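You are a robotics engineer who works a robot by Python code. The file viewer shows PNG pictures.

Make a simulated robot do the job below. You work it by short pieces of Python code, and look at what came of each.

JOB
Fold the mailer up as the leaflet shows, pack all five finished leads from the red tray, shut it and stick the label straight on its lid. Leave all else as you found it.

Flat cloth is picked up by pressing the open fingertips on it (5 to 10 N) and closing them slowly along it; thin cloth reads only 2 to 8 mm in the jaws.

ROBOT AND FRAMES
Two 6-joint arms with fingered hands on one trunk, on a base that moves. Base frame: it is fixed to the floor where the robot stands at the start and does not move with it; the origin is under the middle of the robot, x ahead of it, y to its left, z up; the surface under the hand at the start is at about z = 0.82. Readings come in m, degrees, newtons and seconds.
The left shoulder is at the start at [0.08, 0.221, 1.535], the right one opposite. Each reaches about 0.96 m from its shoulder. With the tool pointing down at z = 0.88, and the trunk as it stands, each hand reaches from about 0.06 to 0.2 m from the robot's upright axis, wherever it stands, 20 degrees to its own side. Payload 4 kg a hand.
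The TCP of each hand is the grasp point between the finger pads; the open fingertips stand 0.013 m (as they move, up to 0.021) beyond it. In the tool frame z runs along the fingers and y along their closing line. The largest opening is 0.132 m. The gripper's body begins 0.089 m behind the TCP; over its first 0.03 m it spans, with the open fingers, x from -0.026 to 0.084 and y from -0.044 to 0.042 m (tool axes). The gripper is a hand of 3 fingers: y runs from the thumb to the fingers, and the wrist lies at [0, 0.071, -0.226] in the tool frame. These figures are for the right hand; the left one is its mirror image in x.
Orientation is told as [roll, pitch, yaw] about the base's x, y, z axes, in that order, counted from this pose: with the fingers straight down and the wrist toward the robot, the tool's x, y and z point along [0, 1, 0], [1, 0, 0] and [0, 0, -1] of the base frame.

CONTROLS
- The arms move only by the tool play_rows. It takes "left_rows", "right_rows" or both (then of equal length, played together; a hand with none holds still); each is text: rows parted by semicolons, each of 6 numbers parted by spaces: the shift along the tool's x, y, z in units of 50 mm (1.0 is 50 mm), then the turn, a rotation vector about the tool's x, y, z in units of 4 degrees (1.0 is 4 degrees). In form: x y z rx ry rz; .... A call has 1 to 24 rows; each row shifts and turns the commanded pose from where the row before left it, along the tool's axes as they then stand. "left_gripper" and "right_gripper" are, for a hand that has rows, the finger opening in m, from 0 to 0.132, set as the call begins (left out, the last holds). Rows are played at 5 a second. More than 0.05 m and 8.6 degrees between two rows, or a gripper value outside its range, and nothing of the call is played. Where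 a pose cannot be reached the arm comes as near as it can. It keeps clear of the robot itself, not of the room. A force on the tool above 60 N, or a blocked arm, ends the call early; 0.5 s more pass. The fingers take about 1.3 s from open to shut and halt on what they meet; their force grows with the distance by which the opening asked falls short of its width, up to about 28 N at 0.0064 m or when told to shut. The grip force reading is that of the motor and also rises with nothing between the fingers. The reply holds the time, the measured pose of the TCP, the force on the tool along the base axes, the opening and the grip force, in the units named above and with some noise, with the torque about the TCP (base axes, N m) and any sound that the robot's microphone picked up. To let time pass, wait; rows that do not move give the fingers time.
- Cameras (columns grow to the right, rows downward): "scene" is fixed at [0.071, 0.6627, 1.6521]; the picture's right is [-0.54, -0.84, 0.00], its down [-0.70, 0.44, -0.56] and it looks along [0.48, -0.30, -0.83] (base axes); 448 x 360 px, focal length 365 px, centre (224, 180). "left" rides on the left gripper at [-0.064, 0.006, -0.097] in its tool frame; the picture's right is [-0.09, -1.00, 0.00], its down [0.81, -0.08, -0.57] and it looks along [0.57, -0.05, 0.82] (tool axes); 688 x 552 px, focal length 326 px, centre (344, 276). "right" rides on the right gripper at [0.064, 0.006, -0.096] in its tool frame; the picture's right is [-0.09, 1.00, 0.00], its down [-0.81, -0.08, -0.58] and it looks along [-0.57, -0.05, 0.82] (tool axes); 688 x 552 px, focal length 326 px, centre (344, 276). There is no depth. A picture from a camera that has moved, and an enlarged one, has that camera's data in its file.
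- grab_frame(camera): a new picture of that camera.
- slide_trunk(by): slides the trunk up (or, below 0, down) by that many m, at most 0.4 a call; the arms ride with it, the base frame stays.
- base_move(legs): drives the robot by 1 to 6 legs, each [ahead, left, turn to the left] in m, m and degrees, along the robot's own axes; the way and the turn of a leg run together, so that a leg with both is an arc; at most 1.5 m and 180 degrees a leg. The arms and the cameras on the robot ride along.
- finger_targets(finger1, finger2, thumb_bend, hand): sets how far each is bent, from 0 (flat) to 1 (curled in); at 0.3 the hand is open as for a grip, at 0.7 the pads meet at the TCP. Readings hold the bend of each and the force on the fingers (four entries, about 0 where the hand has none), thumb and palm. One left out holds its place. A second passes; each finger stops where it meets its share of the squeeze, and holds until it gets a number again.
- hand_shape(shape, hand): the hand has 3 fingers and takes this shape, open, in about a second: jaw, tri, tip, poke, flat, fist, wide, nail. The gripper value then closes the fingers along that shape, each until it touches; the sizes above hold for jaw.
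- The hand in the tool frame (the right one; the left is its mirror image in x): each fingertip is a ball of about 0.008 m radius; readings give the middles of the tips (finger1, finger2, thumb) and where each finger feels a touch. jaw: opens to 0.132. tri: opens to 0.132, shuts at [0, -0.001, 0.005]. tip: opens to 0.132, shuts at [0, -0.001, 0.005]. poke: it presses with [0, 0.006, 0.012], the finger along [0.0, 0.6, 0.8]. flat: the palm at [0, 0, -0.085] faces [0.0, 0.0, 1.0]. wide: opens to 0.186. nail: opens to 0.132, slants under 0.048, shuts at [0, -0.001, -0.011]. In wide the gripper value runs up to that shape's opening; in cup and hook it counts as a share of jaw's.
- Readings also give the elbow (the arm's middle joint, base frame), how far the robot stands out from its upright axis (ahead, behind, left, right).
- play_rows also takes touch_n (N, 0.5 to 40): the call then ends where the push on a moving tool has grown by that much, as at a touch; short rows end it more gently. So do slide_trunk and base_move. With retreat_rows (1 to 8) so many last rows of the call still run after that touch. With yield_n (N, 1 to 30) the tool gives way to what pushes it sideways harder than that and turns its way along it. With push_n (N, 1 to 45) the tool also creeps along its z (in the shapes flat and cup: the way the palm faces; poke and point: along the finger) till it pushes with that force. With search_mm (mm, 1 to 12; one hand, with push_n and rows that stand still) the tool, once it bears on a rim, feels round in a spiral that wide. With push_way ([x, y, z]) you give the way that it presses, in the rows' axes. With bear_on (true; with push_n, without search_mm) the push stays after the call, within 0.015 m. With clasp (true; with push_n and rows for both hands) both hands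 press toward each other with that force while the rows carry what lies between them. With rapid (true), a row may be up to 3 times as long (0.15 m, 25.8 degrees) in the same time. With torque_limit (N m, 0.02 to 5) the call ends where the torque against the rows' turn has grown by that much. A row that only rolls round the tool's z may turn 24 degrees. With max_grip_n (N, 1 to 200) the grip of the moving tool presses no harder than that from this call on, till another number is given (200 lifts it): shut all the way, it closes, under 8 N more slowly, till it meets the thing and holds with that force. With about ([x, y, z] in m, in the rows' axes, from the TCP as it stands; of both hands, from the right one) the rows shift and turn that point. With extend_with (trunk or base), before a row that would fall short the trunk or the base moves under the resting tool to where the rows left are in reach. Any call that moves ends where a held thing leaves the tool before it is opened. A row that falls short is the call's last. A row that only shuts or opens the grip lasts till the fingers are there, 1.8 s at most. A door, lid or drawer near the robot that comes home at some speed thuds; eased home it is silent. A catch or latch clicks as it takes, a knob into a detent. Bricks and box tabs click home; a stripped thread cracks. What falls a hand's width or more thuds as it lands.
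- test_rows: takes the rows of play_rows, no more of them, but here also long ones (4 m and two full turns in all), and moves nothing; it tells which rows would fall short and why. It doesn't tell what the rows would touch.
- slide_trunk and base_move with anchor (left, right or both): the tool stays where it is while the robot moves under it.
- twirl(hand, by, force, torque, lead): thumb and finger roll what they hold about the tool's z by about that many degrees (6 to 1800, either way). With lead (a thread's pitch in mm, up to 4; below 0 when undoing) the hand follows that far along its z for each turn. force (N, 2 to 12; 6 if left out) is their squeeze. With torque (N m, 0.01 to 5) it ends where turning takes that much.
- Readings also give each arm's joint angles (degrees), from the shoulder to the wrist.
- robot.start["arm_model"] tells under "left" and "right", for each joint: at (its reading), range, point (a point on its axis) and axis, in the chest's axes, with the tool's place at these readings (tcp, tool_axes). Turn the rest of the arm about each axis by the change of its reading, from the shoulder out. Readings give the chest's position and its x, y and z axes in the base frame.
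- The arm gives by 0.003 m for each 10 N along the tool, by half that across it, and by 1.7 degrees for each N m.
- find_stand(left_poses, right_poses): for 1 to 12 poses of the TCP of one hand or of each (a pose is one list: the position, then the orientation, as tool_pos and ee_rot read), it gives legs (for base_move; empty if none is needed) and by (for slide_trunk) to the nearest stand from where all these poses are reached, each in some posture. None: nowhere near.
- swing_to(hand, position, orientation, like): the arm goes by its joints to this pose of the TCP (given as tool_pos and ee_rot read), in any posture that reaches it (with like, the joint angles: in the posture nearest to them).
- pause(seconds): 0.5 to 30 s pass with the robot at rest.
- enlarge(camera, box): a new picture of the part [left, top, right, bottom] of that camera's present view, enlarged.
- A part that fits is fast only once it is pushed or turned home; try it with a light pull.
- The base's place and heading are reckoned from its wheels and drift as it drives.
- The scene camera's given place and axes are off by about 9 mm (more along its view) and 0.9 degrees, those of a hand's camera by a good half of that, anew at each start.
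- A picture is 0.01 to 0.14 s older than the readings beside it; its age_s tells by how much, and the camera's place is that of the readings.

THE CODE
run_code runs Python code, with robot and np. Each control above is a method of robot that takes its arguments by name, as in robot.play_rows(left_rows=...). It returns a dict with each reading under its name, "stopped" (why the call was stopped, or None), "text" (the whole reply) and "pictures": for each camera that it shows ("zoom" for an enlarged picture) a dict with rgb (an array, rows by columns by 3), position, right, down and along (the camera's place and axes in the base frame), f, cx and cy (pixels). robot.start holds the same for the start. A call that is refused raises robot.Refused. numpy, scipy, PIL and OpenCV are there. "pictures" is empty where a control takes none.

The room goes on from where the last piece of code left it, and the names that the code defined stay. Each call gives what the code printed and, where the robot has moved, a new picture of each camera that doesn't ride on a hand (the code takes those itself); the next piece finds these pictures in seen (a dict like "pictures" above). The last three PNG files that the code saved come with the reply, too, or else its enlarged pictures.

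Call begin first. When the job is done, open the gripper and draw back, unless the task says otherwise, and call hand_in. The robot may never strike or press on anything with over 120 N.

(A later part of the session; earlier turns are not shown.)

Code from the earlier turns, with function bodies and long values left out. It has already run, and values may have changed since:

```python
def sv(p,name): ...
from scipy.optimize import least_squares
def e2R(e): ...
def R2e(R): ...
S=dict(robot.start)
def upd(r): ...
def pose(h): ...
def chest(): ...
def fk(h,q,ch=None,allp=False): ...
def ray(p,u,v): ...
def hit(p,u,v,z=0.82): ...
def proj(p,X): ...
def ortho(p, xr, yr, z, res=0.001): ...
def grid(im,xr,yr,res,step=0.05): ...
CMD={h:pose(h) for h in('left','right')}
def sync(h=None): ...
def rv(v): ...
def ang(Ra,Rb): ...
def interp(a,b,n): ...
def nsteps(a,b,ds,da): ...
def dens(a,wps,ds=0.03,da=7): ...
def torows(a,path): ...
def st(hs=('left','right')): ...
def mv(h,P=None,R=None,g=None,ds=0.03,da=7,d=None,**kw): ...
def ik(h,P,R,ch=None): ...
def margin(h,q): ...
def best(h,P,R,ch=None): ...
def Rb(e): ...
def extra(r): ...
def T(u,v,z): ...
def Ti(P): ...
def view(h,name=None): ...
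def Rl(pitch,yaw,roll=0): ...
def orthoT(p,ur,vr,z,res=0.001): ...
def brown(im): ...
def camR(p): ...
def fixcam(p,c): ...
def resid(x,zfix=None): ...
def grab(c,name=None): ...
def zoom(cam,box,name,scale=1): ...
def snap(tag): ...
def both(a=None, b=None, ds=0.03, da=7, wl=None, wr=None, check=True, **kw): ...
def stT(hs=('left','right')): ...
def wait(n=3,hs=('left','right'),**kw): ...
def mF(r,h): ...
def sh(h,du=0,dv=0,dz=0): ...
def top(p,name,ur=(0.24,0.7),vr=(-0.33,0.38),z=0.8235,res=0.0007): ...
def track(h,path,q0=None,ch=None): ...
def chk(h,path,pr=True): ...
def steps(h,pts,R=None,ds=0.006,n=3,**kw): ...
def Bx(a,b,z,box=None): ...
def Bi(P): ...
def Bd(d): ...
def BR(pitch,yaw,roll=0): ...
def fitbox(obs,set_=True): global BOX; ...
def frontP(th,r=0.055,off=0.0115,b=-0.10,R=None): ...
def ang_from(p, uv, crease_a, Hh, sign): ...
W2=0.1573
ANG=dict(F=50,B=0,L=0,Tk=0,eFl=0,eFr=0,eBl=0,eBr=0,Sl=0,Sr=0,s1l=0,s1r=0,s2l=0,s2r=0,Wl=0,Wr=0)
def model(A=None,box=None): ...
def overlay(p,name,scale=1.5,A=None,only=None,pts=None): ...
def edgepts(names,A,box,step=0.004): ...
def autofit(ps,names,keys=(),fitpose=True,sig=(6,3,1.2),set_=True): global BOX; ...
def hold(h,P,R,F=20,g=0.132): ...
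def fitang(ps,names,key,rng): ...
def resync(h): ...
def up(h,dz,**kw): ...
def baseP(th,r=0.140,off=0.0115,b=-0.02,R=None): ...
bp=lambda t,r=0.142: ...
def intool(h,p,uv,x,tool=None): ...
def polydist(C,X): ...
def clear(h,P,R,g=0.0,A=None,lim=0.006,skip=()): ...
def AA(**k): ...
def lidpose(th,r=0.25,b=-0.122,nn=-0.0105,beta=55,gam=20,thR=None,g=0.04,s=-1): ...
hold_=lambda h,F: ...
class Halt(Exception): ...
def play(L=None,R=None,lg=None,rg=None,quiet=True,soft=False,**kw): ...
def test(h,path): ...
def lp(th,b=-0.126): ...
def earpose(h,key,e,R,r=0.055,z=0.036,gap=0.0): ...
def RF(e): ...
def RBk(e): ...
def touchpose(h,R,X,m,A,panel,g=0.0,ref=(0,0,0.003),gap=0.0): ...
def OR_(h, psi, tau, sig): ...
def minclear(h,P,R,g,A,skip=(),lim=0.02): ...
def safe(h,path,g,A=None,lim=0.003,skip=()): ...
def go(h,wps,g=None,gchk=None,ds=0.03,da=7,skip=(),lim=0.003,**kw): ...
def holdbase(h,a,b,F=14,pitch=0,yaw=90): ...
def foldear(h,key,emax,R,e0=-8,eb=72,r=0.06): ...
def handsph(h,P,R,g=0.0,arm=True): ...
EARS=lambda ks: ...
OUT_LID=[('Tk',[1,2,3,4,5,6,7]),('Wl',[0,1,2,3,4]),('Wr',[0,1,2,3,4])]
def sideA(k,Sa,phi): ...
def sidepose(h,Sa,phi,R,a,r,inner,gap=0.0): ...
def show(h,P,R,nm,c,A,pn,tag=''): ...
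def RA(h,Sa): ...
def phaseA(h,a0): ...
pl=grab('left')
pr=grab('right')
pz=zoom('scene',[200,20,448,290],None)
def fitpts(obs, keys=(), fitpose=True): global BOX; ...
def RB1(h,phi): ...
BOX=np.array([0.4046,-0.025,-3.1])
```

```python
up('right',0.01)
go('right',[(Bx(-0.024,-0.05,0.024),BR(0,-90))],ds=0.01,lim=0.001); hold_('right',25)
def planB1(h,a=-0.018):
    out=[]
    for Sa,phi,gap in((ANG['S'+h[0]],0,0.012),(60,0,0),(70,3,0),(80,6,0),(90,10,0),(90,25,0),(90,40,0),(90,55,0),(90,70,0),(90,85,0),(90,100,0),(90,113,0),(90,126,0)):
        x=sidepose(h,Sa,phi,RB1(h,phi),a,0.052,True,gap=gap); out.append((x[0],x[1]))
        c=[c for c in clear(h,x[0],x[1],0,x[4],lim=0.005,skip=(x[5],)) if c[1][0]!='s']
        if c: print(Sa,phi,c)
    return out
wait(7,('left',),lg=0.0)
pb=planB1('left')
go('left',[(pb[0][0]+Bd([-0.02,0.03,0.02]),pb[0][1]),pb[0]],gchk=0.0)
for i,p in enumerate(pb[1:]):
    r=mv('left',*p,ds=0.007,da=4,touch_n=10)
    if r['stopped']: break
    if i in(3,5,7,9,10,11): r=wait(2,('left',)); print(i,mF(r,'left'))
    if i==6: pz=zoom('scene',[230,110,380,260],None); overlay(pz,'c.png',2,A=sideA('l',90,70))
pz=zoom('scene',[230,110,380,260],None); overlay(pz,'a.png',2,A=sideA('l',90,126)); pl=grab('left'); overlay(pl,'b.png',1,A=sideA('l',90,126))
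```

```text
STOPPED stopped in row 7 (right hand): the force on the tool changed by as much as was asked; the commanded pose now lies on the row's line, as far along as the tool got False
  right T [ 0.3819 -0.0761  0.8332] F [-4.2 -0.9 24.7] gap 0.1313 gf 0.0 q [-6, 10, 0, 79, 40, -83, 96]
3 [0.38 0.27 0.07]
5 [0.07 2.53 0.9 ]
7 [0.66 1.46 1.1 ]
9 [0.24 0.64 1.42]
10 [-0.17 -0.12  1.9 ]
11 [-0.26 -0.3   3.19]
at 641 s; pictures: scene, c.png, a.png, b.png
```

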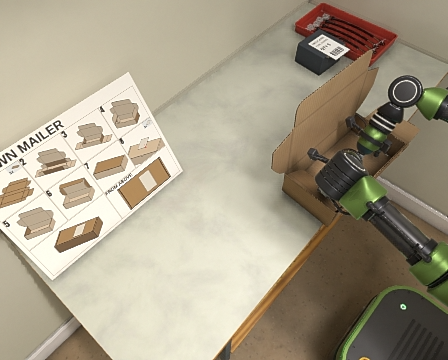

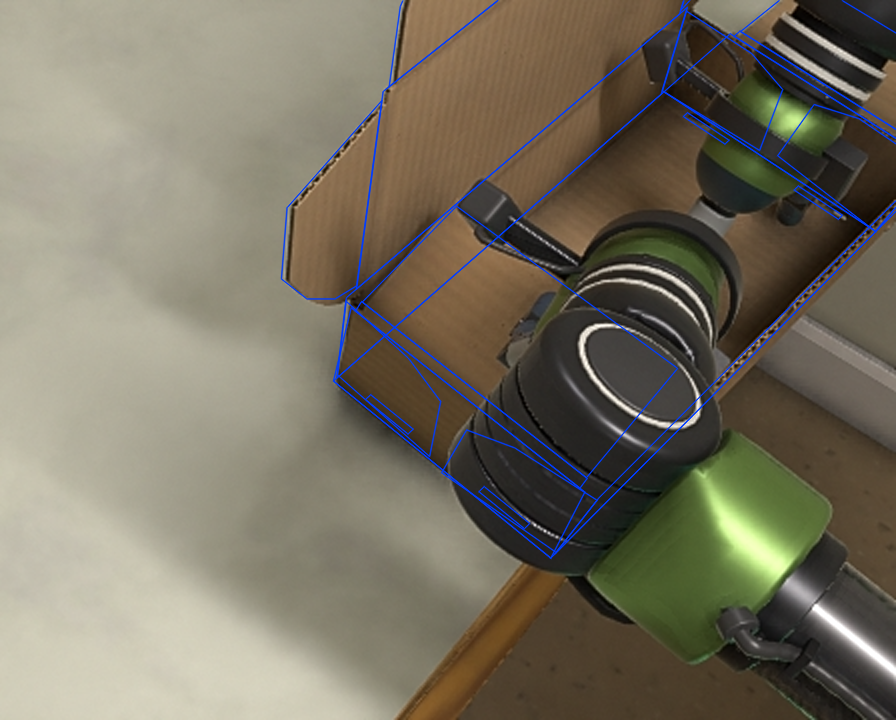

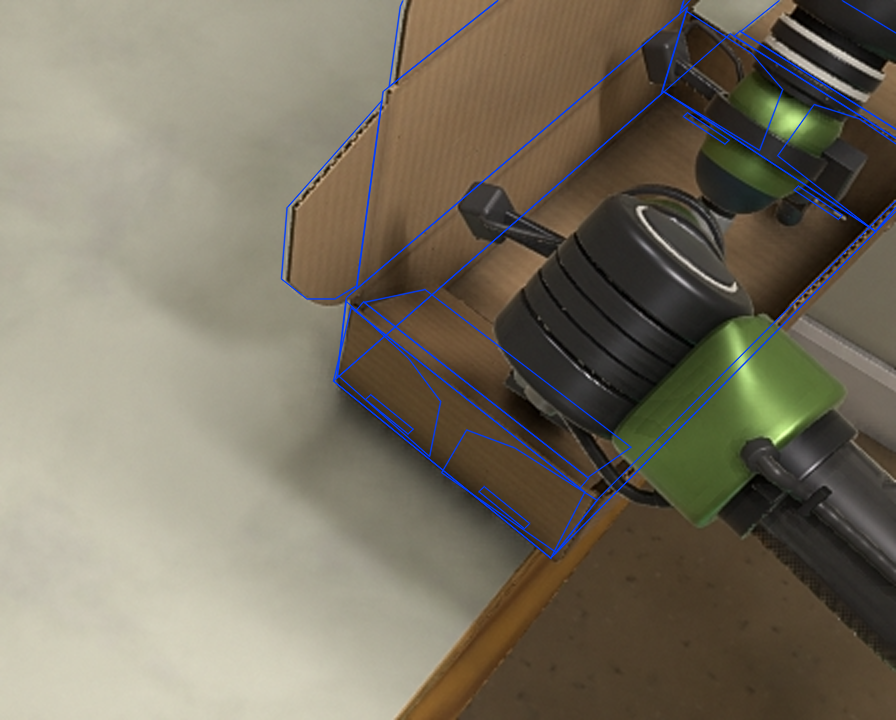

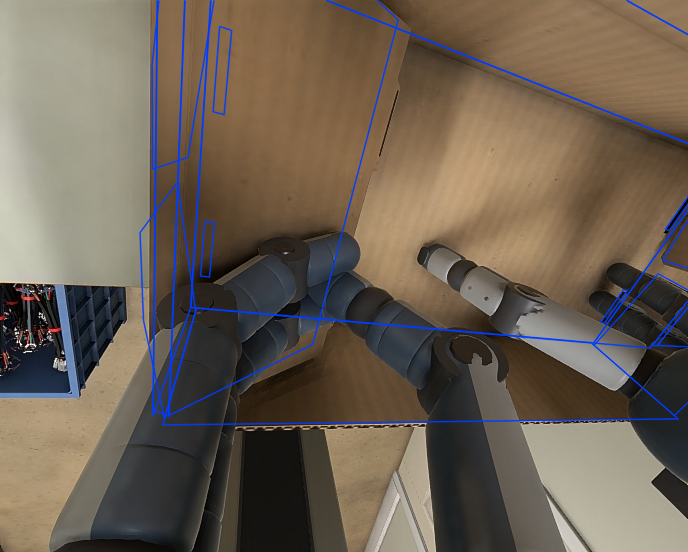

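```python
mv('left',d=Bd([-0.003,0.0,0.03]),ds=0.006); mv('left',d=Bd([-0.01,0.03,0.07]),ds=0.01)
ANG.update(Sl=62,s1l=45,s2l=45)
go('left',[(Bx(-0.03,0.16,0.18),BR(25,95))],gchk=0.0); wait(6,('left',),lg=0.132)
pl=grab('left'); pz=zoom('scene',[230,110,380,260],None); overlay(pl,'a.png',1.5); overlay(pz,'b.png',2)
```

```text
at 648 s; pictures: scene, a.png, b.png
```

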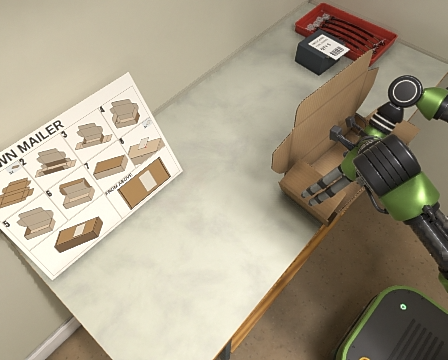

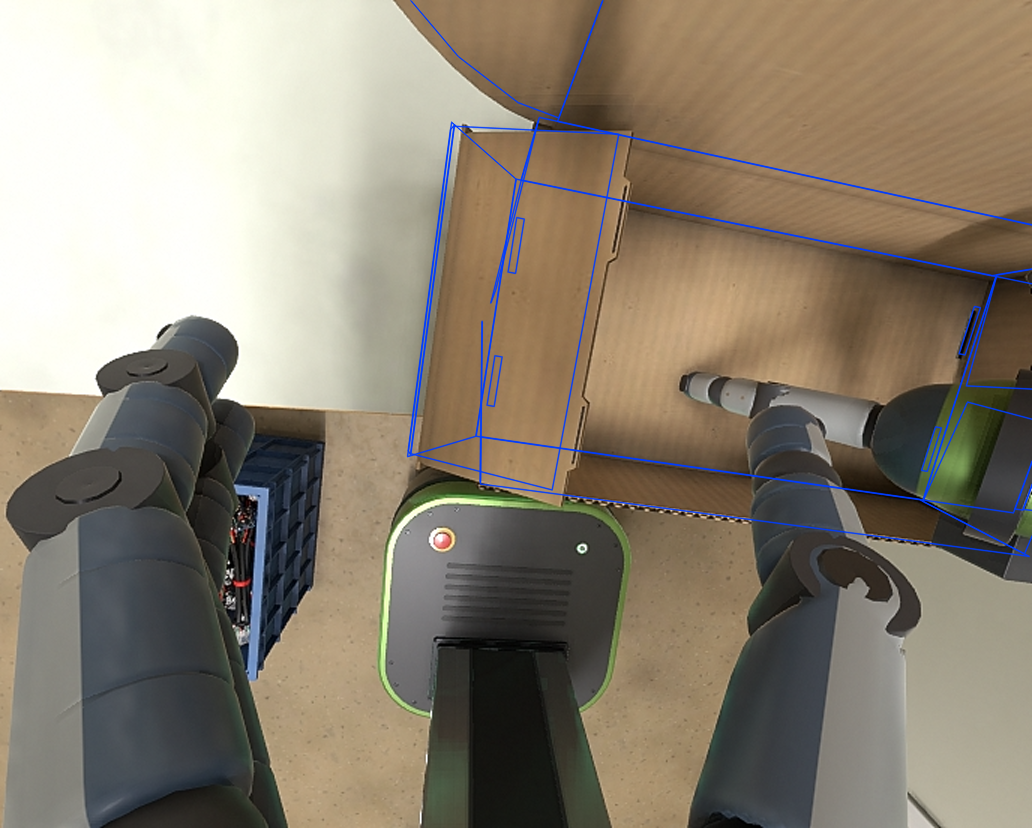

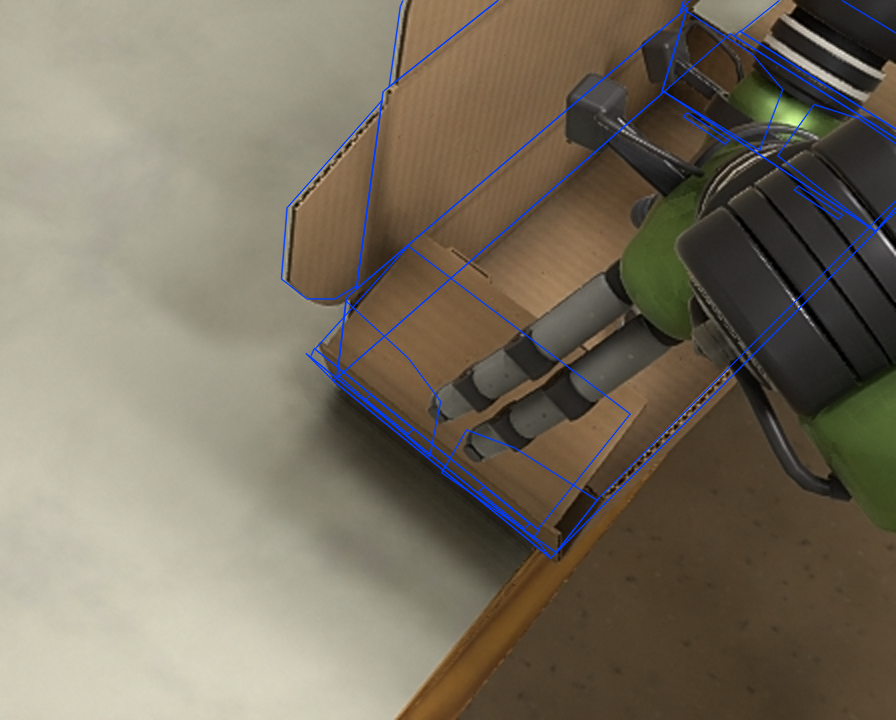

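```python
ANG.update(Sl=68,s1l=41,s2l=41)
def straddle(h,Sa,phi,rf,r=0.05,gap=0.0,gapf=0.0,a=-0.012,pitch=12):
    s=1 if h=='left' else -1; d=lambda t:np.array([np.cos(np.radians(t)),np.sin(np.radians(t))]); m=lambda t:np.array([np.sin(np.radians(t)),-np.cos(np.radians(t))])
    h0=np.array([W2,0.0015]); Pf=h0+rf*d(Sa)+(0.0097+gapf)*m(Sa); Pt=h0+.0725*d(Sa)+.0065*d(Sa+phi/2)+r*d(Sa+phi)+(0.0097+gap)*m(Sa+phi)
    v=Pf-Pt; g=np.linalg.norm(v)-0.0165; v/=np.linalg.norm(v); y=np.array([0,s*v[0],v[1]]); z0=np.array([0,s*v[1],-v[0]])
    z=z0*np.cos(np.radians(pitch))+np.array([1.,0,0])*np.sin(np.radians(pitch)); R=np.stack([Bd(np.cross(y,z)),Bd(y),Bd(z)],1); c=(Pf+Pt)/2
    return Bx(a,s*c[0],c[1])-R@[0,-0.0003,0.0045],R,max(g,0)
def planS(h):
    k=h[0]; Sa=ANG['S'+k]; ph=ANG['s1'+k]*2
    st_=[(Sa,ph,0.058,0.010,0.008),(78,ph,0.056,0.008,0),(89,ph,0.054,0.005,0),(89.5,97,0.050,0,0),(89.5,108,0.048,0,0),(89.5,119,0.045,0,0),(89.5,130,0.042,0,0),(89.5,140,0.038,0,0),(89.5,149,0.034,0,0),(89.5,157,0.031,0,0),(89.5,164,0.028,0,0),(89.5,171,0.026,0,0),(89.5,180,0.025,0,0)]
    out=[]
    for Sa,phi,rf,gap,gf in st_:
        P,R,g=straddle(h,Sa,phi,rf,gap=gap,gapf=gf); q,m=best(h,P,R); out.append((P,R,g,Sa,phi))
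        print(Sa,phi,Bi(P).round(3),round(g,4),q.round(),[c for c in clear(h,P,R,g,sideA(k,Sa,phi),lim=0.004) if c[2] not in('ftip','ttip') or c[0]<-1][:4])
    return out
ps_=planS('left')
```

```text
68 82 [-0.013  0.176  0.085] 0.0661 [  16.   17.    0.   53.   93. -102.   65.] []
78 82 [-0.013  0.157  0.086] 0.0598 [ 13.  13.   0.  63.  88. -96.  69.] [(-2, 'Sl', 'ftip')]
89 82 [-0.013  0.141  0.082] 0.0596 [  8.  10.   0.  74.  78. -90.  75.] [(-6, 'eFl', 'ftip'), (-2, 'Sl', 'ftip')]
89.5 97 [-0.013  0.137  0.071] 0.0556 [  3.   8.   0.  81.  66. -87.  79.] [(-6, 'eFl', 'ftip')]
89.5 108 [-0.013  0.136  0.065] 0.0526 [  1.   8.   0.  83.  60. -85.  81.] [(-6, 'eFl', 'ftip')]
89.5 119 [-0.013  0.137  0.058] 0.049 [ -2.   8.   0.  84.  54. -83.  83.] [(-6, 'eFl', 'ftip'), (4, 'eFl', 'fmid')]
89.5 130 [-0.013  0.138  0.052] 0.0442 [ -4.   8.   0.  85.  49. -82.  85.] [(-5, 'eFl', 'ftip'), (3, 'eFl', 'fmid')]
89.5 140 [-0.013  0.14   0.046] 0.0391 [ -5.   8.   0.  85.  45. -81.  86.] [(-5, 'eFl', 'ftip'), (3, 'eFl', 'fmid')]
89.5 149 [-0.013  0.143  0.041] 0.0336 [ -6.   8.   0.  84.  43. -81.  86.] [(-5, 'eFl', 'ftip'), (2, 'eFl', 'fmid')]
89.5 157 [-0.013  0.145  0.037] 0.028 [ -7.   8.   0.  84.  41. -80.  86.] [(-5, 'eFl', 'ftip'), (2, 'eFl', 'fmid')]
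89.5 164 [-0.013  0.148  0.034] 0.0227 [ -7.   8.   0.  84.  40. -80.  86.] [(-5, 'eFl', 'ftip'), (3, 'eFl', 'fmid')]
89.5 171 [-0.013  0.151  0.032] 0.0171 [ -7.   8.   0.  84.  39. -80.  86.] [(-5, 'eFl', 'ftip'), (3, 'eFl', 'fmid')]
89.5 180 [-0.013  0.154  0.03 ] 0.0095 [ -9.   8.   0.  84.  35. -79.  88.] [(-5, 'eFl', 'ftip'), (3, 'eFl', 'fmid')]
at 648 s; pictures: none, as the robot has not moved
```

```python
def setg(h,g,n=2,**kw):
    return wait(n,(h,),**({'lg':g} if h=='left' else {'rg':g}),**kw)
def runS(h,ps,i0,i1):
    for P,R,g,Sa,phi in ps[i0:i1]:
        r=mv(h,P,R,ds=0.005,da=3,touch_n=12)
        if r['stopped']: stT([h]); return
        if abs(g-GC[h])>0.0031: GC[h]=g
        r=setg(h,GC[h],3)
        print(Sa,phi,'g',round(GC[h],4),S[h+'_finger_gap'],'F',mF(r,h),S[h+'_finger forces'])
GC={}
P,R,g,_,_=ps_[0]
go('left',[(P+Bd([-0.005,0.01,0.07]),R)],g=0.075,gchk=0.11); wait(3,('left',)); go('left',[(P,R)],gchk=0.075,ds=0.01,lim=0.001); GC['left']=0.075
runS('left',ps_,0,8)
pl=grab('left'); overlay(pl,'a.png',1.5,A=sideA('l',90,140),only=('S','s','F','B')); pz=zoom('scene',[230,110,380,260],None); overlay(pz,'b.png',2,A=sideA('l',90,140))
```

```text
68 82 g 0.0661 0.066 F [ 0.01 -0.04  0.04] [0.0, 0.0, 0.0, 0.1, 0.1, 0.1]
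78 82 g 0.0598 0.06 F [ 0.28  0.62 -0.16] [0.0, 0.8, 0.1, 0.0, 0.2, 0.0]
89 82 g 0.0598 0.0603 F [-0.22  4.19  1.4 ] [0.1, 4.2, 0.1, 0.0, 0.0, 0.0]
89.5 97 g 0.0556 0.0554 F [0.8  4.43 2.37] [0.9, 2.9, 0.0, 0.0, 0.5, 0.0]
89.5 108 g 0.0556 0.0555 F [0.63 2.78 2.37] [0.5, 2.0, 0.0, 0.0, 0.8, 0.0]
89.5 119 g 0.049 0.048 F [-0.38  2.46  1.17] [2.1, 3.5, 0.0, 0.1, 1.5, 0.0]
89.5 130 g 0.0442 0.0426 F [0.46 2.39 1.37] [3.0, 4.0, 0.0, 0.1, 2.1, 0.1]
89.5 140 g 0.0391 0.0361 F [0.77 5.17 2.4 ] [2.3, 3.0, 0.0, 0.1, 1.4, 0.0]
at 674 s; pictures: scene, a.png, b.png
```

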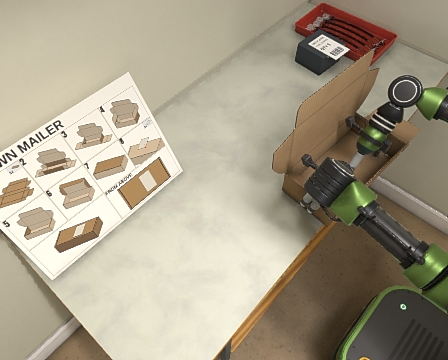

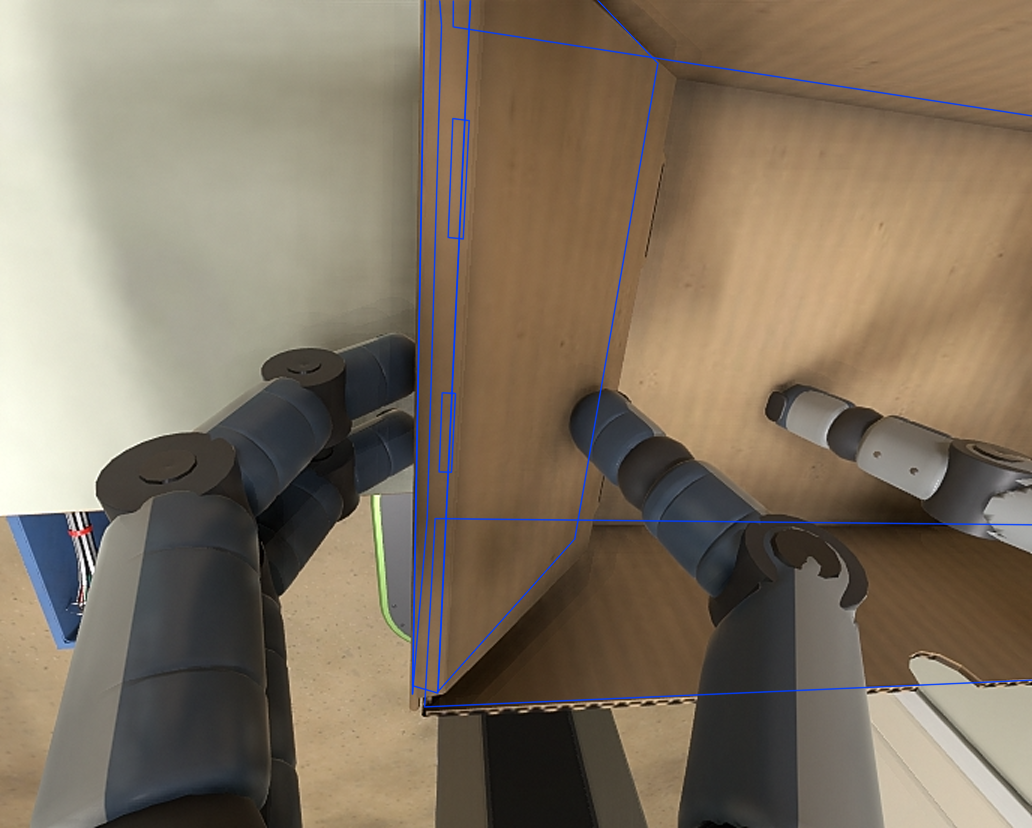

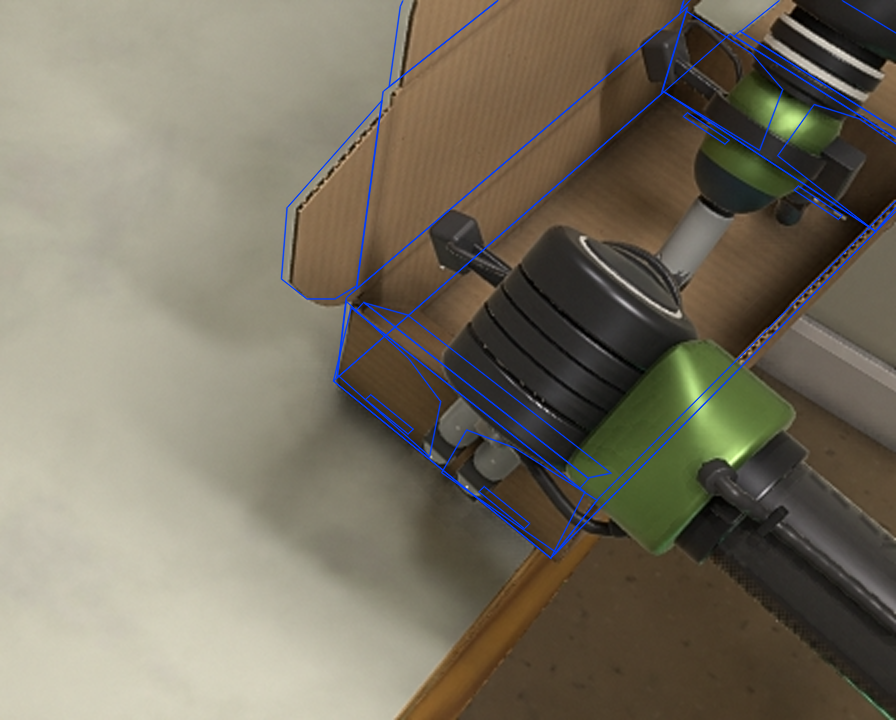

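```python
ps2=[(P+Bd([0,0.001,0]),R,g,Sa,phi) for P,R,g,Sa,phi in ps_]
runS('left',ps2,8,13)
print(S['left_gripper_force'])
pl=grab('left'); overlay(pl,'a.png',1.5,A=sideA('l',90,180),only=('S','F','B'))
```

```text
89.5 149 g 0.0336 0.0323 F [0.65 3.66 1.73] [1.4, 1.7, 0.0, 0.1, 1.5, 0.1]
89.5 157 g 0.028 0.0265 F [0.46 3.52 1.67] [1.6, 2.2, 0.0, 0.0, 1.3, 0.1]
89.5 164 g 0.0227 0.0236 F [0.21 2.03 0.29] [4.1, 4.1, 0.0, 0.1, 4.8, 0.0]
89.5 171 g 0.0171 0.0225 F [0.74 1.   2.04] [10.9, 9.9, 0.0, 0.1, 17.4, 0.0]
89.5 180 g 0.0095 0.0213 F [-0.29 -3.52  3.94] [9.8, 9.1, 0.0, 0.1, 22.8, 0.1]
28.4
at 689 s; pictures: scene, a.png
```

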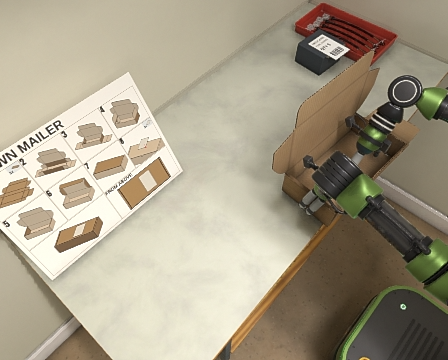

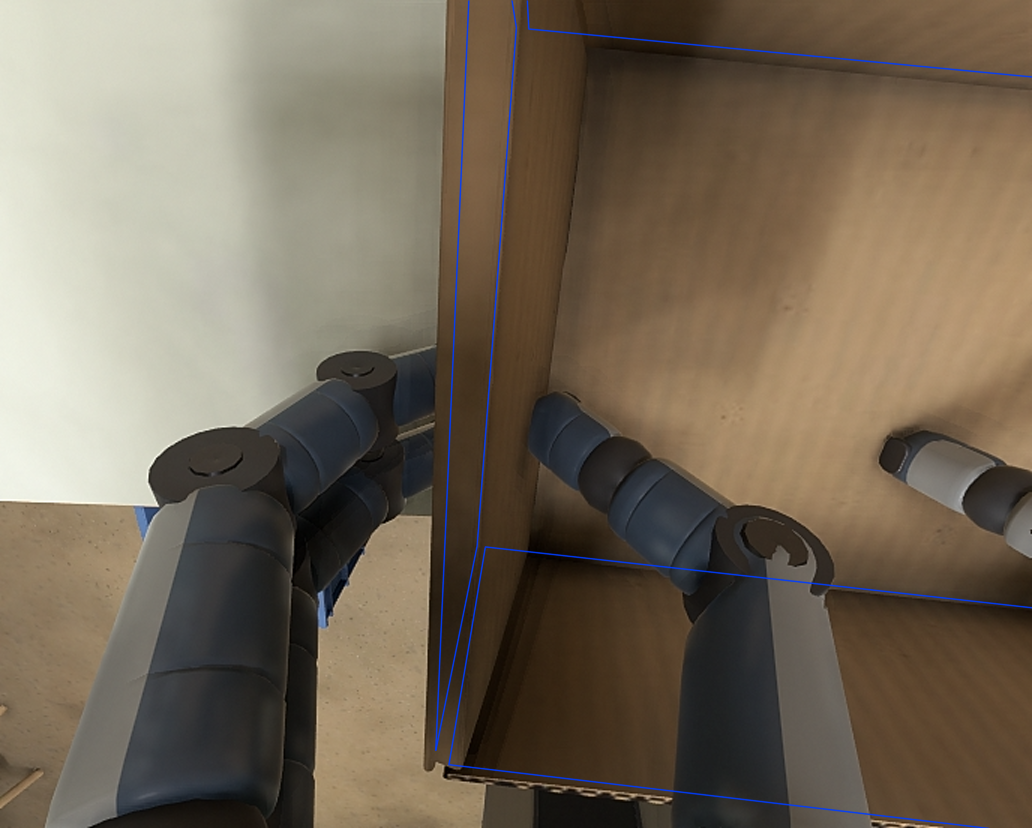

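```python
zoom('left',[260,440,400,552],'a.png',1.3); zoom('left',[300,10,460,200],'b.png',1.3)
r=setg('left',0.021,3); GC['left']=0.021; print(S['left_finger_gap'],S['left_finger forces'],mF(r,'left'))
zoom('scene',[265,165,340,235],'c.png',2);
```

```text
0.0214 [1.0, 1.0, 0.0, 0.0, 0.8, 0.0] [0.13 1.17 0.86]
at 691 s; pictures: scene, a.png, b.png, c.png
```

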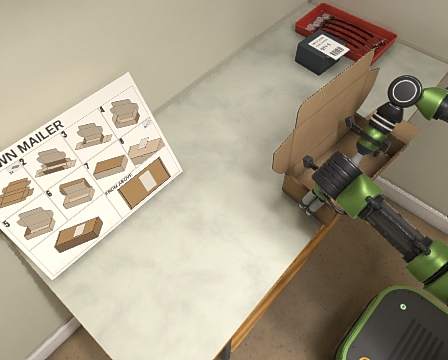

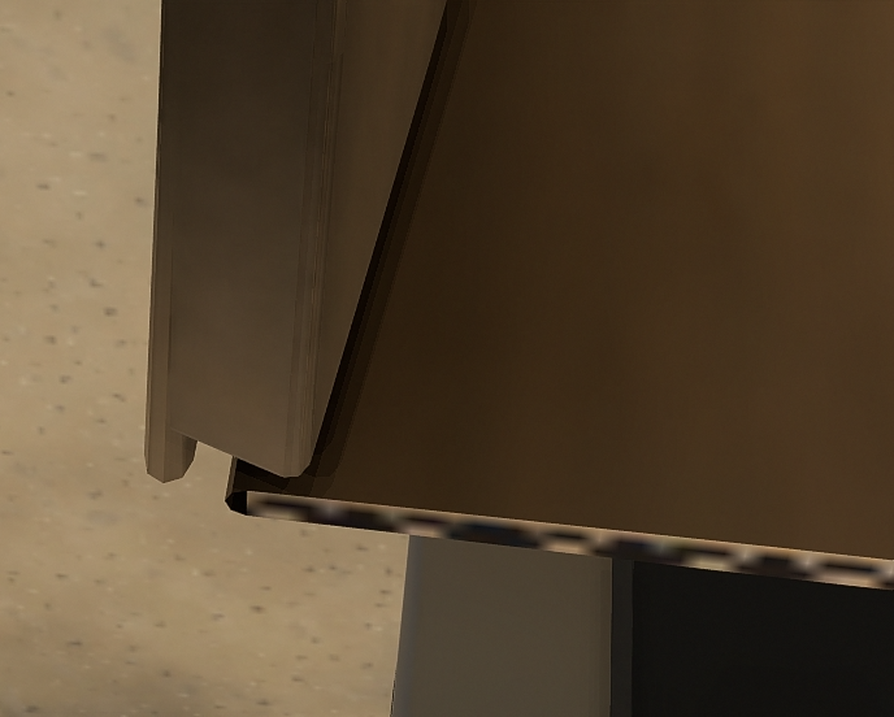

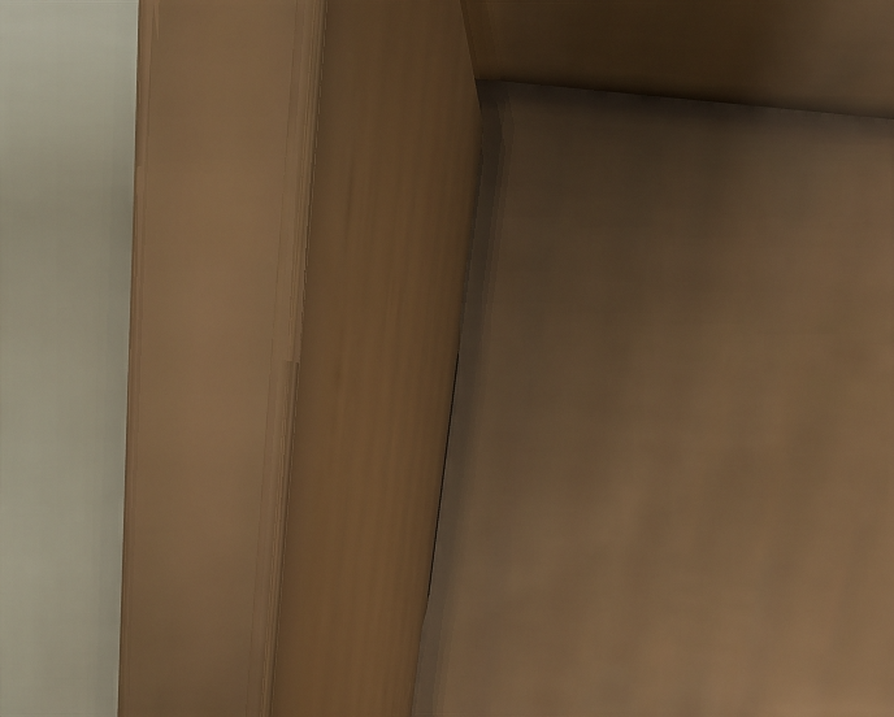

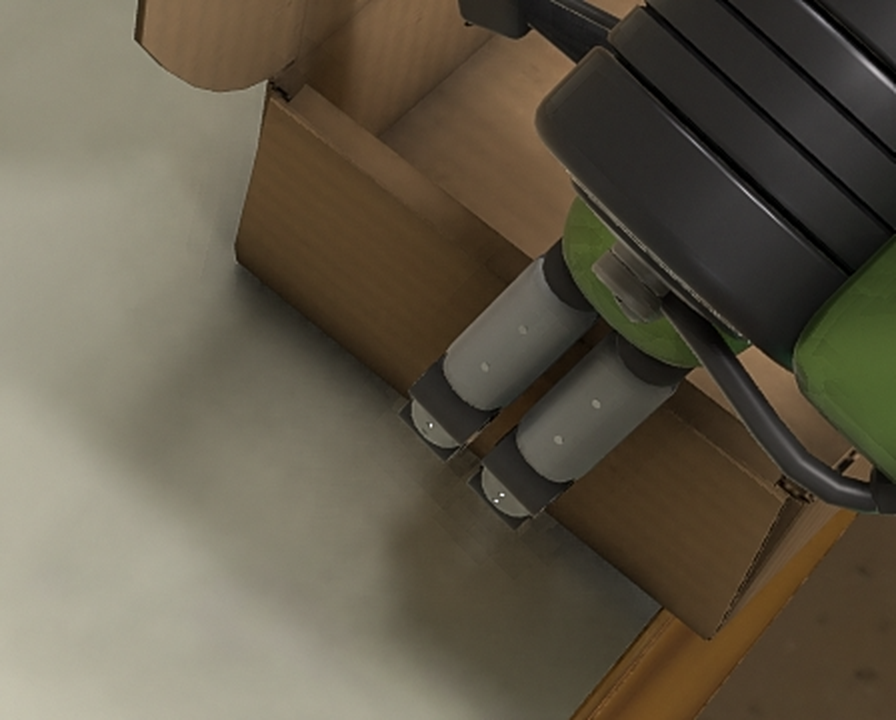

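```python
P,R=CMD['left']; print(Bi(P))
r=setg('left',0.028,3)
Rv=BR(0,90)
mv('left',Bx(-0.014,0.1465,0.0195),Rv,ds=0.003,da=2,touch_n=6); r=wait(2,('left',)); print(mF(r,'left'),Bi(pose('left')[0]),S['left_finger_gap'],S['left_finger forces'])
for g in(0.022,0.016,0.0):
    r=setg('left',g,5); print(g,S['left_finger_gap'],S['left_finger forces'],mF(r,'left'),S['left_fingertips']); 
extra(r)
pl=grab('left'); overlay(pl,'a.png',1.5,A=sideA('l',90,180),only=('S','F','B'))
```

```text
[-0.0129  0.1552  0.0297]
[0.2  1.84 0.85] [-0.0146  0.1449  0.0198] 0.028 [1.3, 1.2, 0.0, 0.1, 0.0, 0.1]
0.022 0.0229 [3.2, 3.3, 0.1, 0.0, 0.1, 0.0] [0.26 5.32 0.32] [[-0.0121, 0.0212, 0.006], [0.0117, 0.0207, 0.006], [-0.0008, -0.0203, 0.0041]]
  STOPPED stopped in row 5 (left hand): the held thing left the tool; the commanded pose is now the measured one False
  ## heard: click, click
0.016 0.0161 [2.7, 2.6, 0.1, 0.0, 0.1, 0.1] [0.66 9.77 0.01] [[-0.0123, 0.0188, 0.0062], [0.0121, 0.0179, 0.0057], [-0.001, -0.0172, 0.0041]]
  ## heard: click, click
0.0 0.0101 [13.0, 12.9, 0.1, 0.0, 21.7, 0.1] [0.63 4.57 0.62] [[-0.0118, 0.0164, 0.0051], [0.0122, 0.0172, 0.005], [-0.0005, -0.0035, 0.001]]
  >> left_mean force: [-0.58, 4.58, 0.62]
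  >> left_touch: [[-0.0117, 0.0115, 0.0056], [0.0115, 0.0127, 0.0052], [-0.0001, 0.003, 0.0008]]
  >> right_mean force: [-0.69, -1.73, 25.07]
  >> right_still pressing with: 25
  >> right_touch: [[0.0119, 0.0778, 0.0113], [-0.0121, 0.0773, 0.0107], [0.0001, -0.0751, 0.0102]]
  >> heard: click, click
at 700 s; pictures: scene, a.png
```

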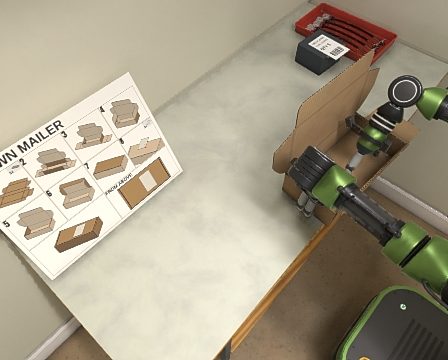

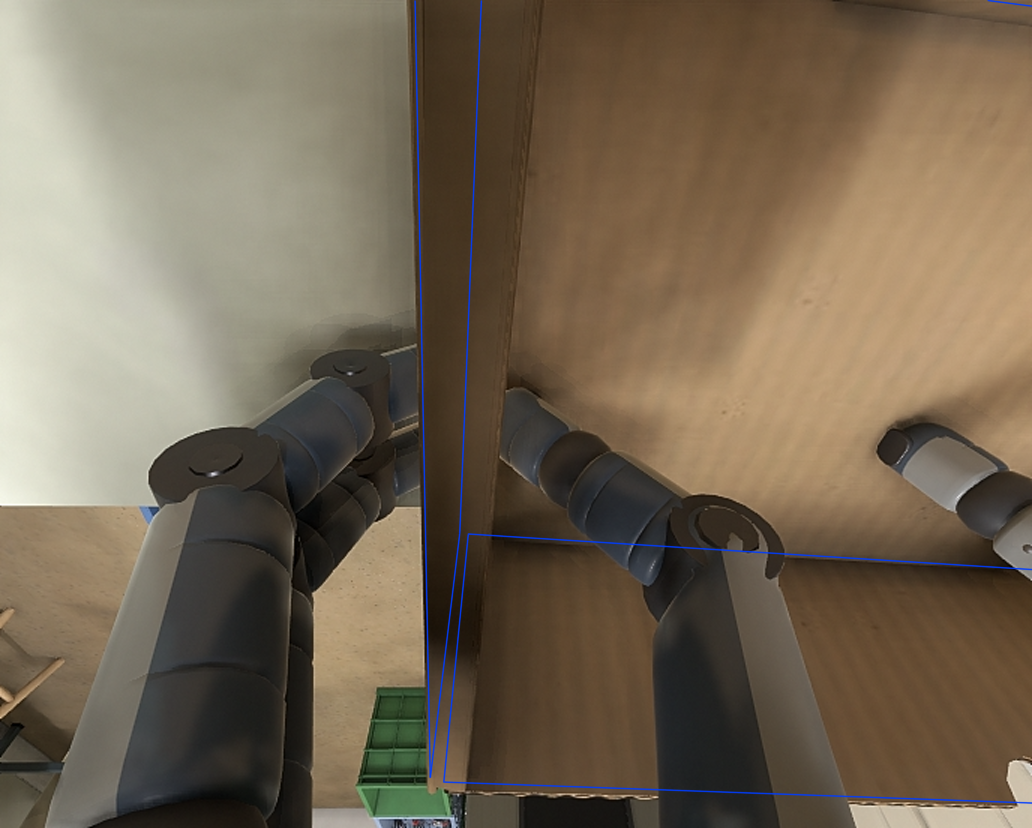

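```python
r=setg('left',0.05,5); resync('left'); extra(r)
ANG.update(Sl=90,s1l=90,s2l=90,eFl=90,eBl=90,F=88,B=87)
up('left',0.10)
go('left',[(Bx(-0.03,0.10,0.20),BR(25,95,25))],g=0.132,gchk=0.132); wait(4,('left',))
pl=grab('left'); overlay(pl,'a.png',1.5,only=('S','F','B','slot')); pz=zoom('scene',[230,90,420,260],None); overlay(pz,'b.png',2,only=('S','F','B','W','s2r')); pr=grab('right'); overlay(pr,'c.png',1)
```

```text
>> left_mean force: [-0.2, 0.3, 0.31]
  >> right_mean force: [-1.27, -0.28, 24.79]
  >> right_still pressing with: 25
  >> right_touch: [[0.0114, 0.0747, 0.0111], [-0.0121, 0.0766, 0.0111], [-0.0004, -0.075, 0.0111]]
at 709 s; pictures: scene, a.png, b.png, c.png
```

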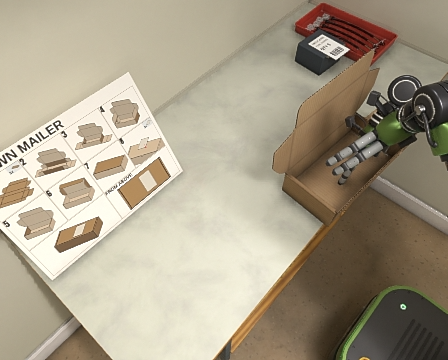

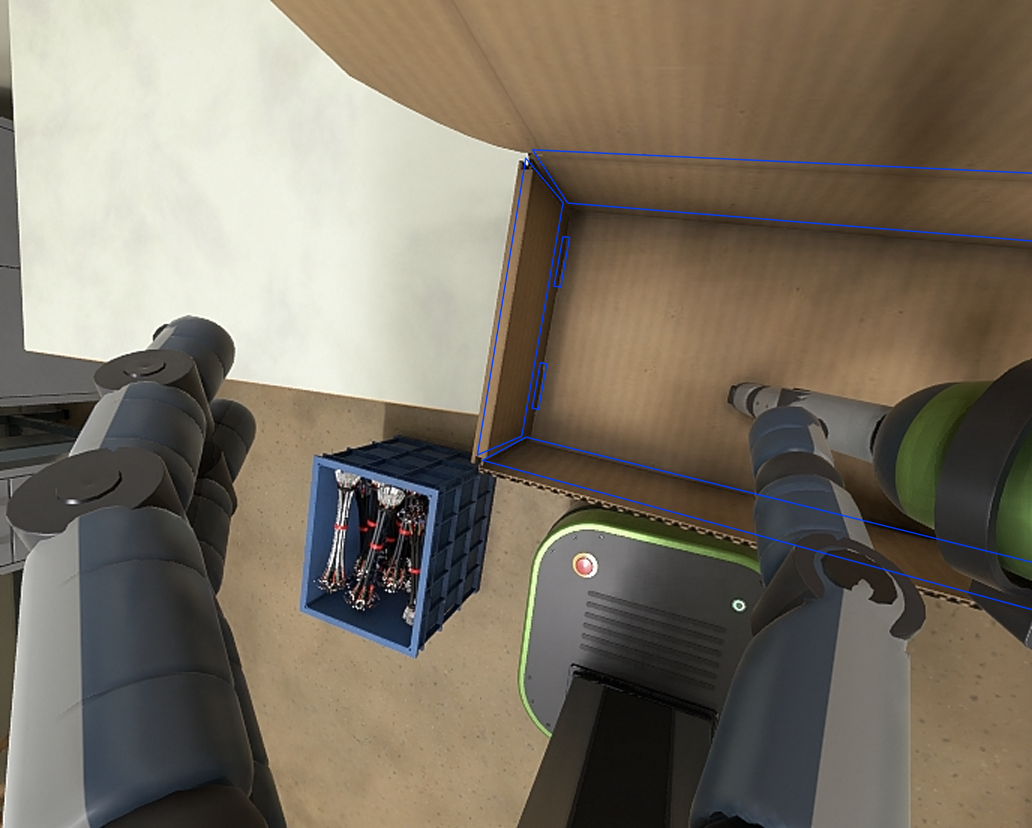

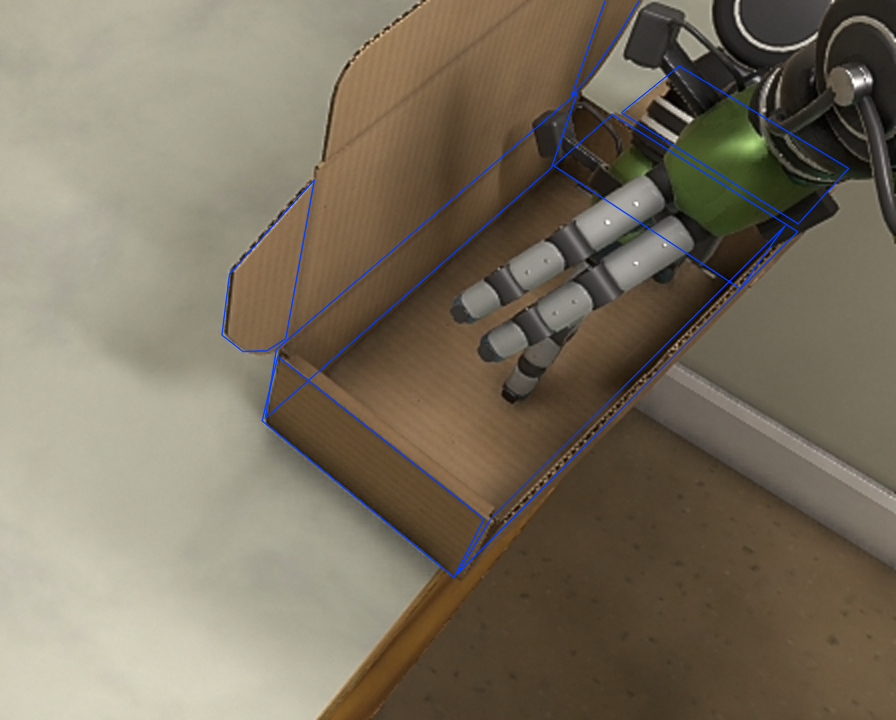

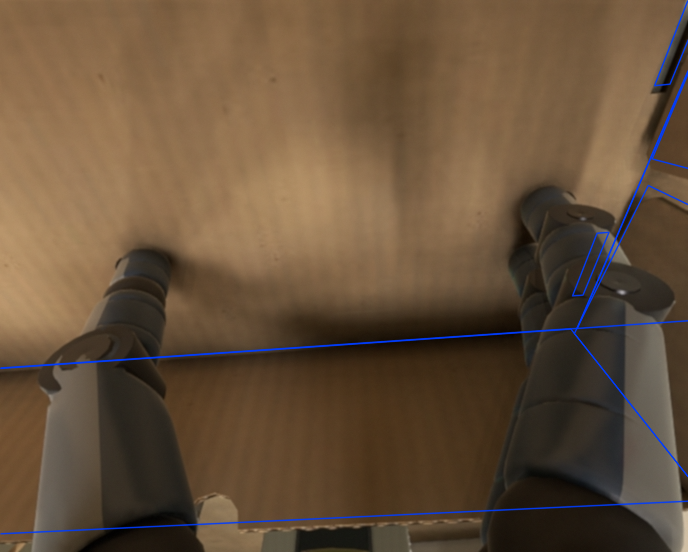

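```python
go('left',[(Bx(-0.04,0.2,0.15),BR(15,92))],gchk=0.132)
up('right',0.11)
go('right',[(Bx(-0.035,-0.16,0.13),BR(15,-90)),(Bx(-0.01,-0.22,0.15),BR(30,-90,10))],gchk=0.132)
holdbase('left',-0.024,0.048,F=25)
wait(3); pr=grab('right'); pz=zoom('scene',[200,20,448,290],None)
autofit([pz,pr],OUT_LID+[('s2r',[1,2,3]),('F',[2])],keys=('B','F')); overlay(pr,'a.png',1.5)
```

```text
STOPPED stopped in row 8 (left hand): the force on the tool changed by as much as was asked; the commanded pose now lies on the row's line, as far along as the tool got False
  left T [0.3872 0.0213 0.8322] F [-5.7  1.7 24.8] gap 0.1317 gf 0.1 q [-19, 17, 0, 70, 39, -77, 100]
fit [ 0.4049 -0.0282 -2.7785] {'B': np.float64(85.9), 'F': np.float64(84.8)} 11.33
at 723 s; pictures: scene, a.png
```

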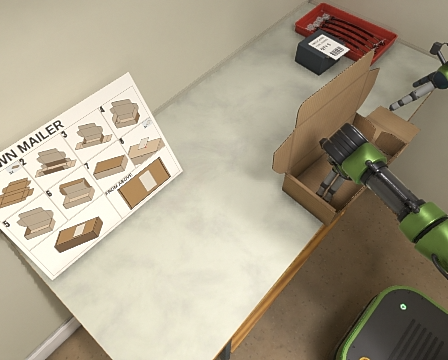

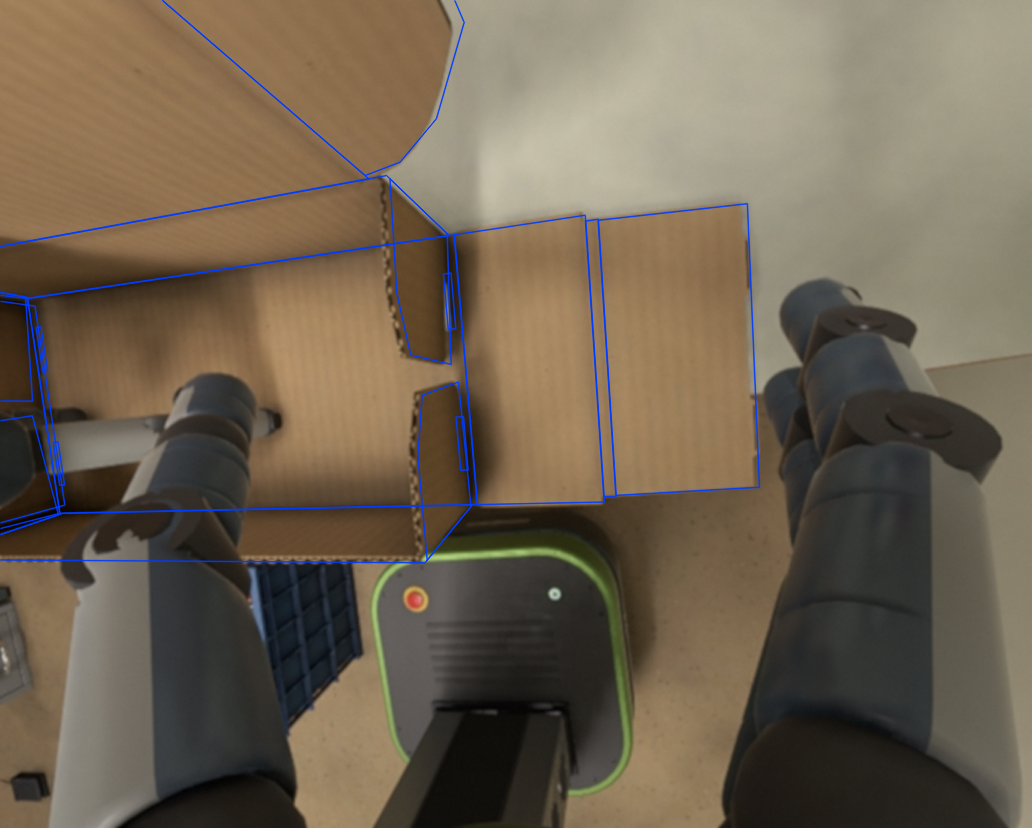

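```python
BOX[1]=-0.026
wait(7,('right',),rg=0.0)
pa=phaseA('right',-0.068)
P0,R0_=pa[0]
wps=[(Bx(-0.11,-0.21,0.10),OR_('right',0,42,0)),(P0+Bd([-0.05,0,0.04]),R0_),(P0+Bd([-0.04,0,-0.004]),R0_),(P0+Bd([0,0,-0.004]),R0_)]
test('right',dens(CMD['right'],wps,0.025))
```

```text
-3 [-0.07  -0.202 -0.037] fmid [-0.084 -0.226 -0.011] []
5 [-0.07  -0.207 -0.027] fmid [-0.084 -0.231 -0.001] []
12 [-0.07  -0.21  -0.017] fmid [-0.083 -0.234  0.009] []
20 [-0.07  -0.211 -0.005] fmid [-0.077 -0.232  0.017] []
28 [-0.067 -0.212  0.002] ttip [-0.082 -0.195  0.011] []
36 [-0.061 -0.215  0.006] ttip [-0.083 -0.195  0.018] []
45 [-0.054 -0.218  0.013] ttip [-0.084 -0.196  0.028] []
55 [-0.046 -0.217  0.023] ttip [-0.085 -0.195  0.041] []
65 [-0.042 -0.21   0.036] ttip [-0.083 -0.192  0.053] []
75 [-0.042 -0.197  0.047] ttip [-0.078 -0.185  0.06 ] []
83 [-0.042 -0.186  0.052] ttip [-0.078 -0.177  0.065] []
90 [-0.042 -0.175  0.055] ttip [-0.079 -0.169  0.068] [(2, 'F', 'ttip'), (2, 'eFr', 'ttip'), (3, 'F', 'tprox')]
right hand would fall short: row 5, 6, 7, 8, 9 (row 5: the arm would meet the robot's body; short by 0.01 m and 1.0 degrees; another posture of the arm reaches the last pose; with extend_with the robot looks for a place from which the rows are in reach)
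right fingertips at the last pose, as now bent (base frame): [[0.383, -0.133, 0.788], [0.368, -0.135, 0.769], [0.374, -0.134, 0.78]]
at 730 s; pictures: scene
```

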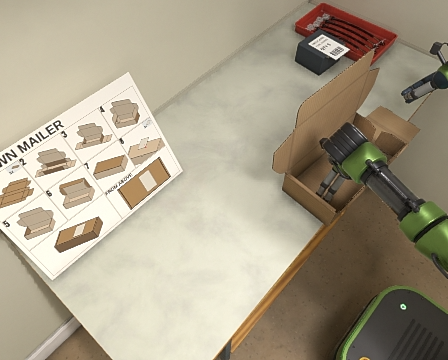

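```python
def RA(h,Sa): return OR_(h,np.interp(Sa,[0,25,90],[-14,-4,38]),np.interp(Sa,[0,60],[50,48]),np.interp(Sa,[0,20,90],[12,10,10]))
pa=phaseA('right',-0.068)
P0,R0_=pa[0]
wps=[(Bx(-0.10,-0.20,0.11),OR_('right',-10,38,10)),(P0+Bd([-0.04,0,0.05]),R0_),(P0+Bd([-0.034,0,-0.004]),R0_),(P0+Bd([0,0,-0.004]),R0_)]
path=dens(CMD['right'],wps,0.03)+pa[::2]+[pa[-1]]
print(len(path)); test('right',path); print(np.array(track('right',path)).round())
```

```text
-3 [-0.07  -0.202 -0.04 ] fmid [-0.085 -0.219 -0.01 ] []
5 [-0.07  -0.207 -0.031] fmid [-0.085 -0.225 -0.001] []
12 [-0.07  -0.21  -0.022] fmid [-0.084 -0.23   0.008] []
20 [-0.07  -0.212 -0.011] fmid [-0.083 -0.232  0.019] []
28 [-0.067 -0.213 -0.001] ttip [-0.085 -0.189  0.009] []
36 [-0.061 -0.217  0.002] ttip [-0.086 -0.189  0.016] []
45 [-0.054 -0.22   0.01 ] ttip [-0.082 -0.195  0.024] []
55 [-0.046 -0.222  0.02 ] tprox [-0.089 -0.193  0.04 ] []
65 [-0.042 -0.216  0.033] tprox [-0.088 -0.191  0.054] []
75 [-0.042 -0.201  0.046] ttip [-0.083 -0.184  0.063] []
83 [-0.042 -0.188  0.052] ttip [-0.077 -0.177  0.066] [(7, 'F', 'tprox'), (7, 'eFr', 'tprox')]
90 [-0.042 -0.177  0.056] ttip [-0.078 -0.169  0.07 ] [(1, 'F', 'ttip'), (2, 'F', 'tprox'), (2, 'eFr', 'ttip')]
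19
right hand would fall short: row 5, 6, 7, 8, 9, 10 (row 5: the arm would meet the robot's body; short by 0.019 m and 2.0 degrees; another posture of the arm reaches the last pose; with extend_with the robot looks for a place from which the rows are in reach)
right fingertips at the last pose, as now bent (base frame): [[0.401, -0.094, 0.884], [0.394, -0.108, 0.867], [0.396, -0.102, 0.877]]
[[  22.   -7.    0.  112.   53.  -90.   69.]
 [  21.  -12.    0.  116.   49.  -86.   66.]
 [  18.  -18.    0.  119.   46.  -81.   63.]
 [  16.  -23.    0.  121.   42.  -75.   61.]
 [  15.  -25.    0.  117.   43.  -68.   55.]
 [  15.  -26.    0.  112.   46.  -61.   49.]
 [  14.  -27.    0.  107.   49.  -54.   43.]
 [  14.  -27.    0.  101.   54.  -47.   35.]
 [  13.  -25.    0.   95.   57.  -45.   30.]
 [  13.  -23.    0.   89.   61.  -43.   25.]
 [  12.  -20.    0.   87.   60.  -42.   27.]
 [  12.  -18.    0.   86.   59.  -42.   28.]
 [  12.  -18.    0.   87.   59.  -42.   29.]
 [  18.  -19.    0.   90.   58.  -52.   26.]
 [  22.  -17.    0.   93.   56.  -64.   24.]
 [  27.  -12.    0.   91.   55.  -79.   18.]
 [  29.   -6.    0.   90.   52.  -94.   14.]
 [  26.   -3.    0.   90.   51. -103.   11.]
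 [  25.   -2.    0.   89.   51. -105.    9.]]
at 733 s; pictures: scene
```

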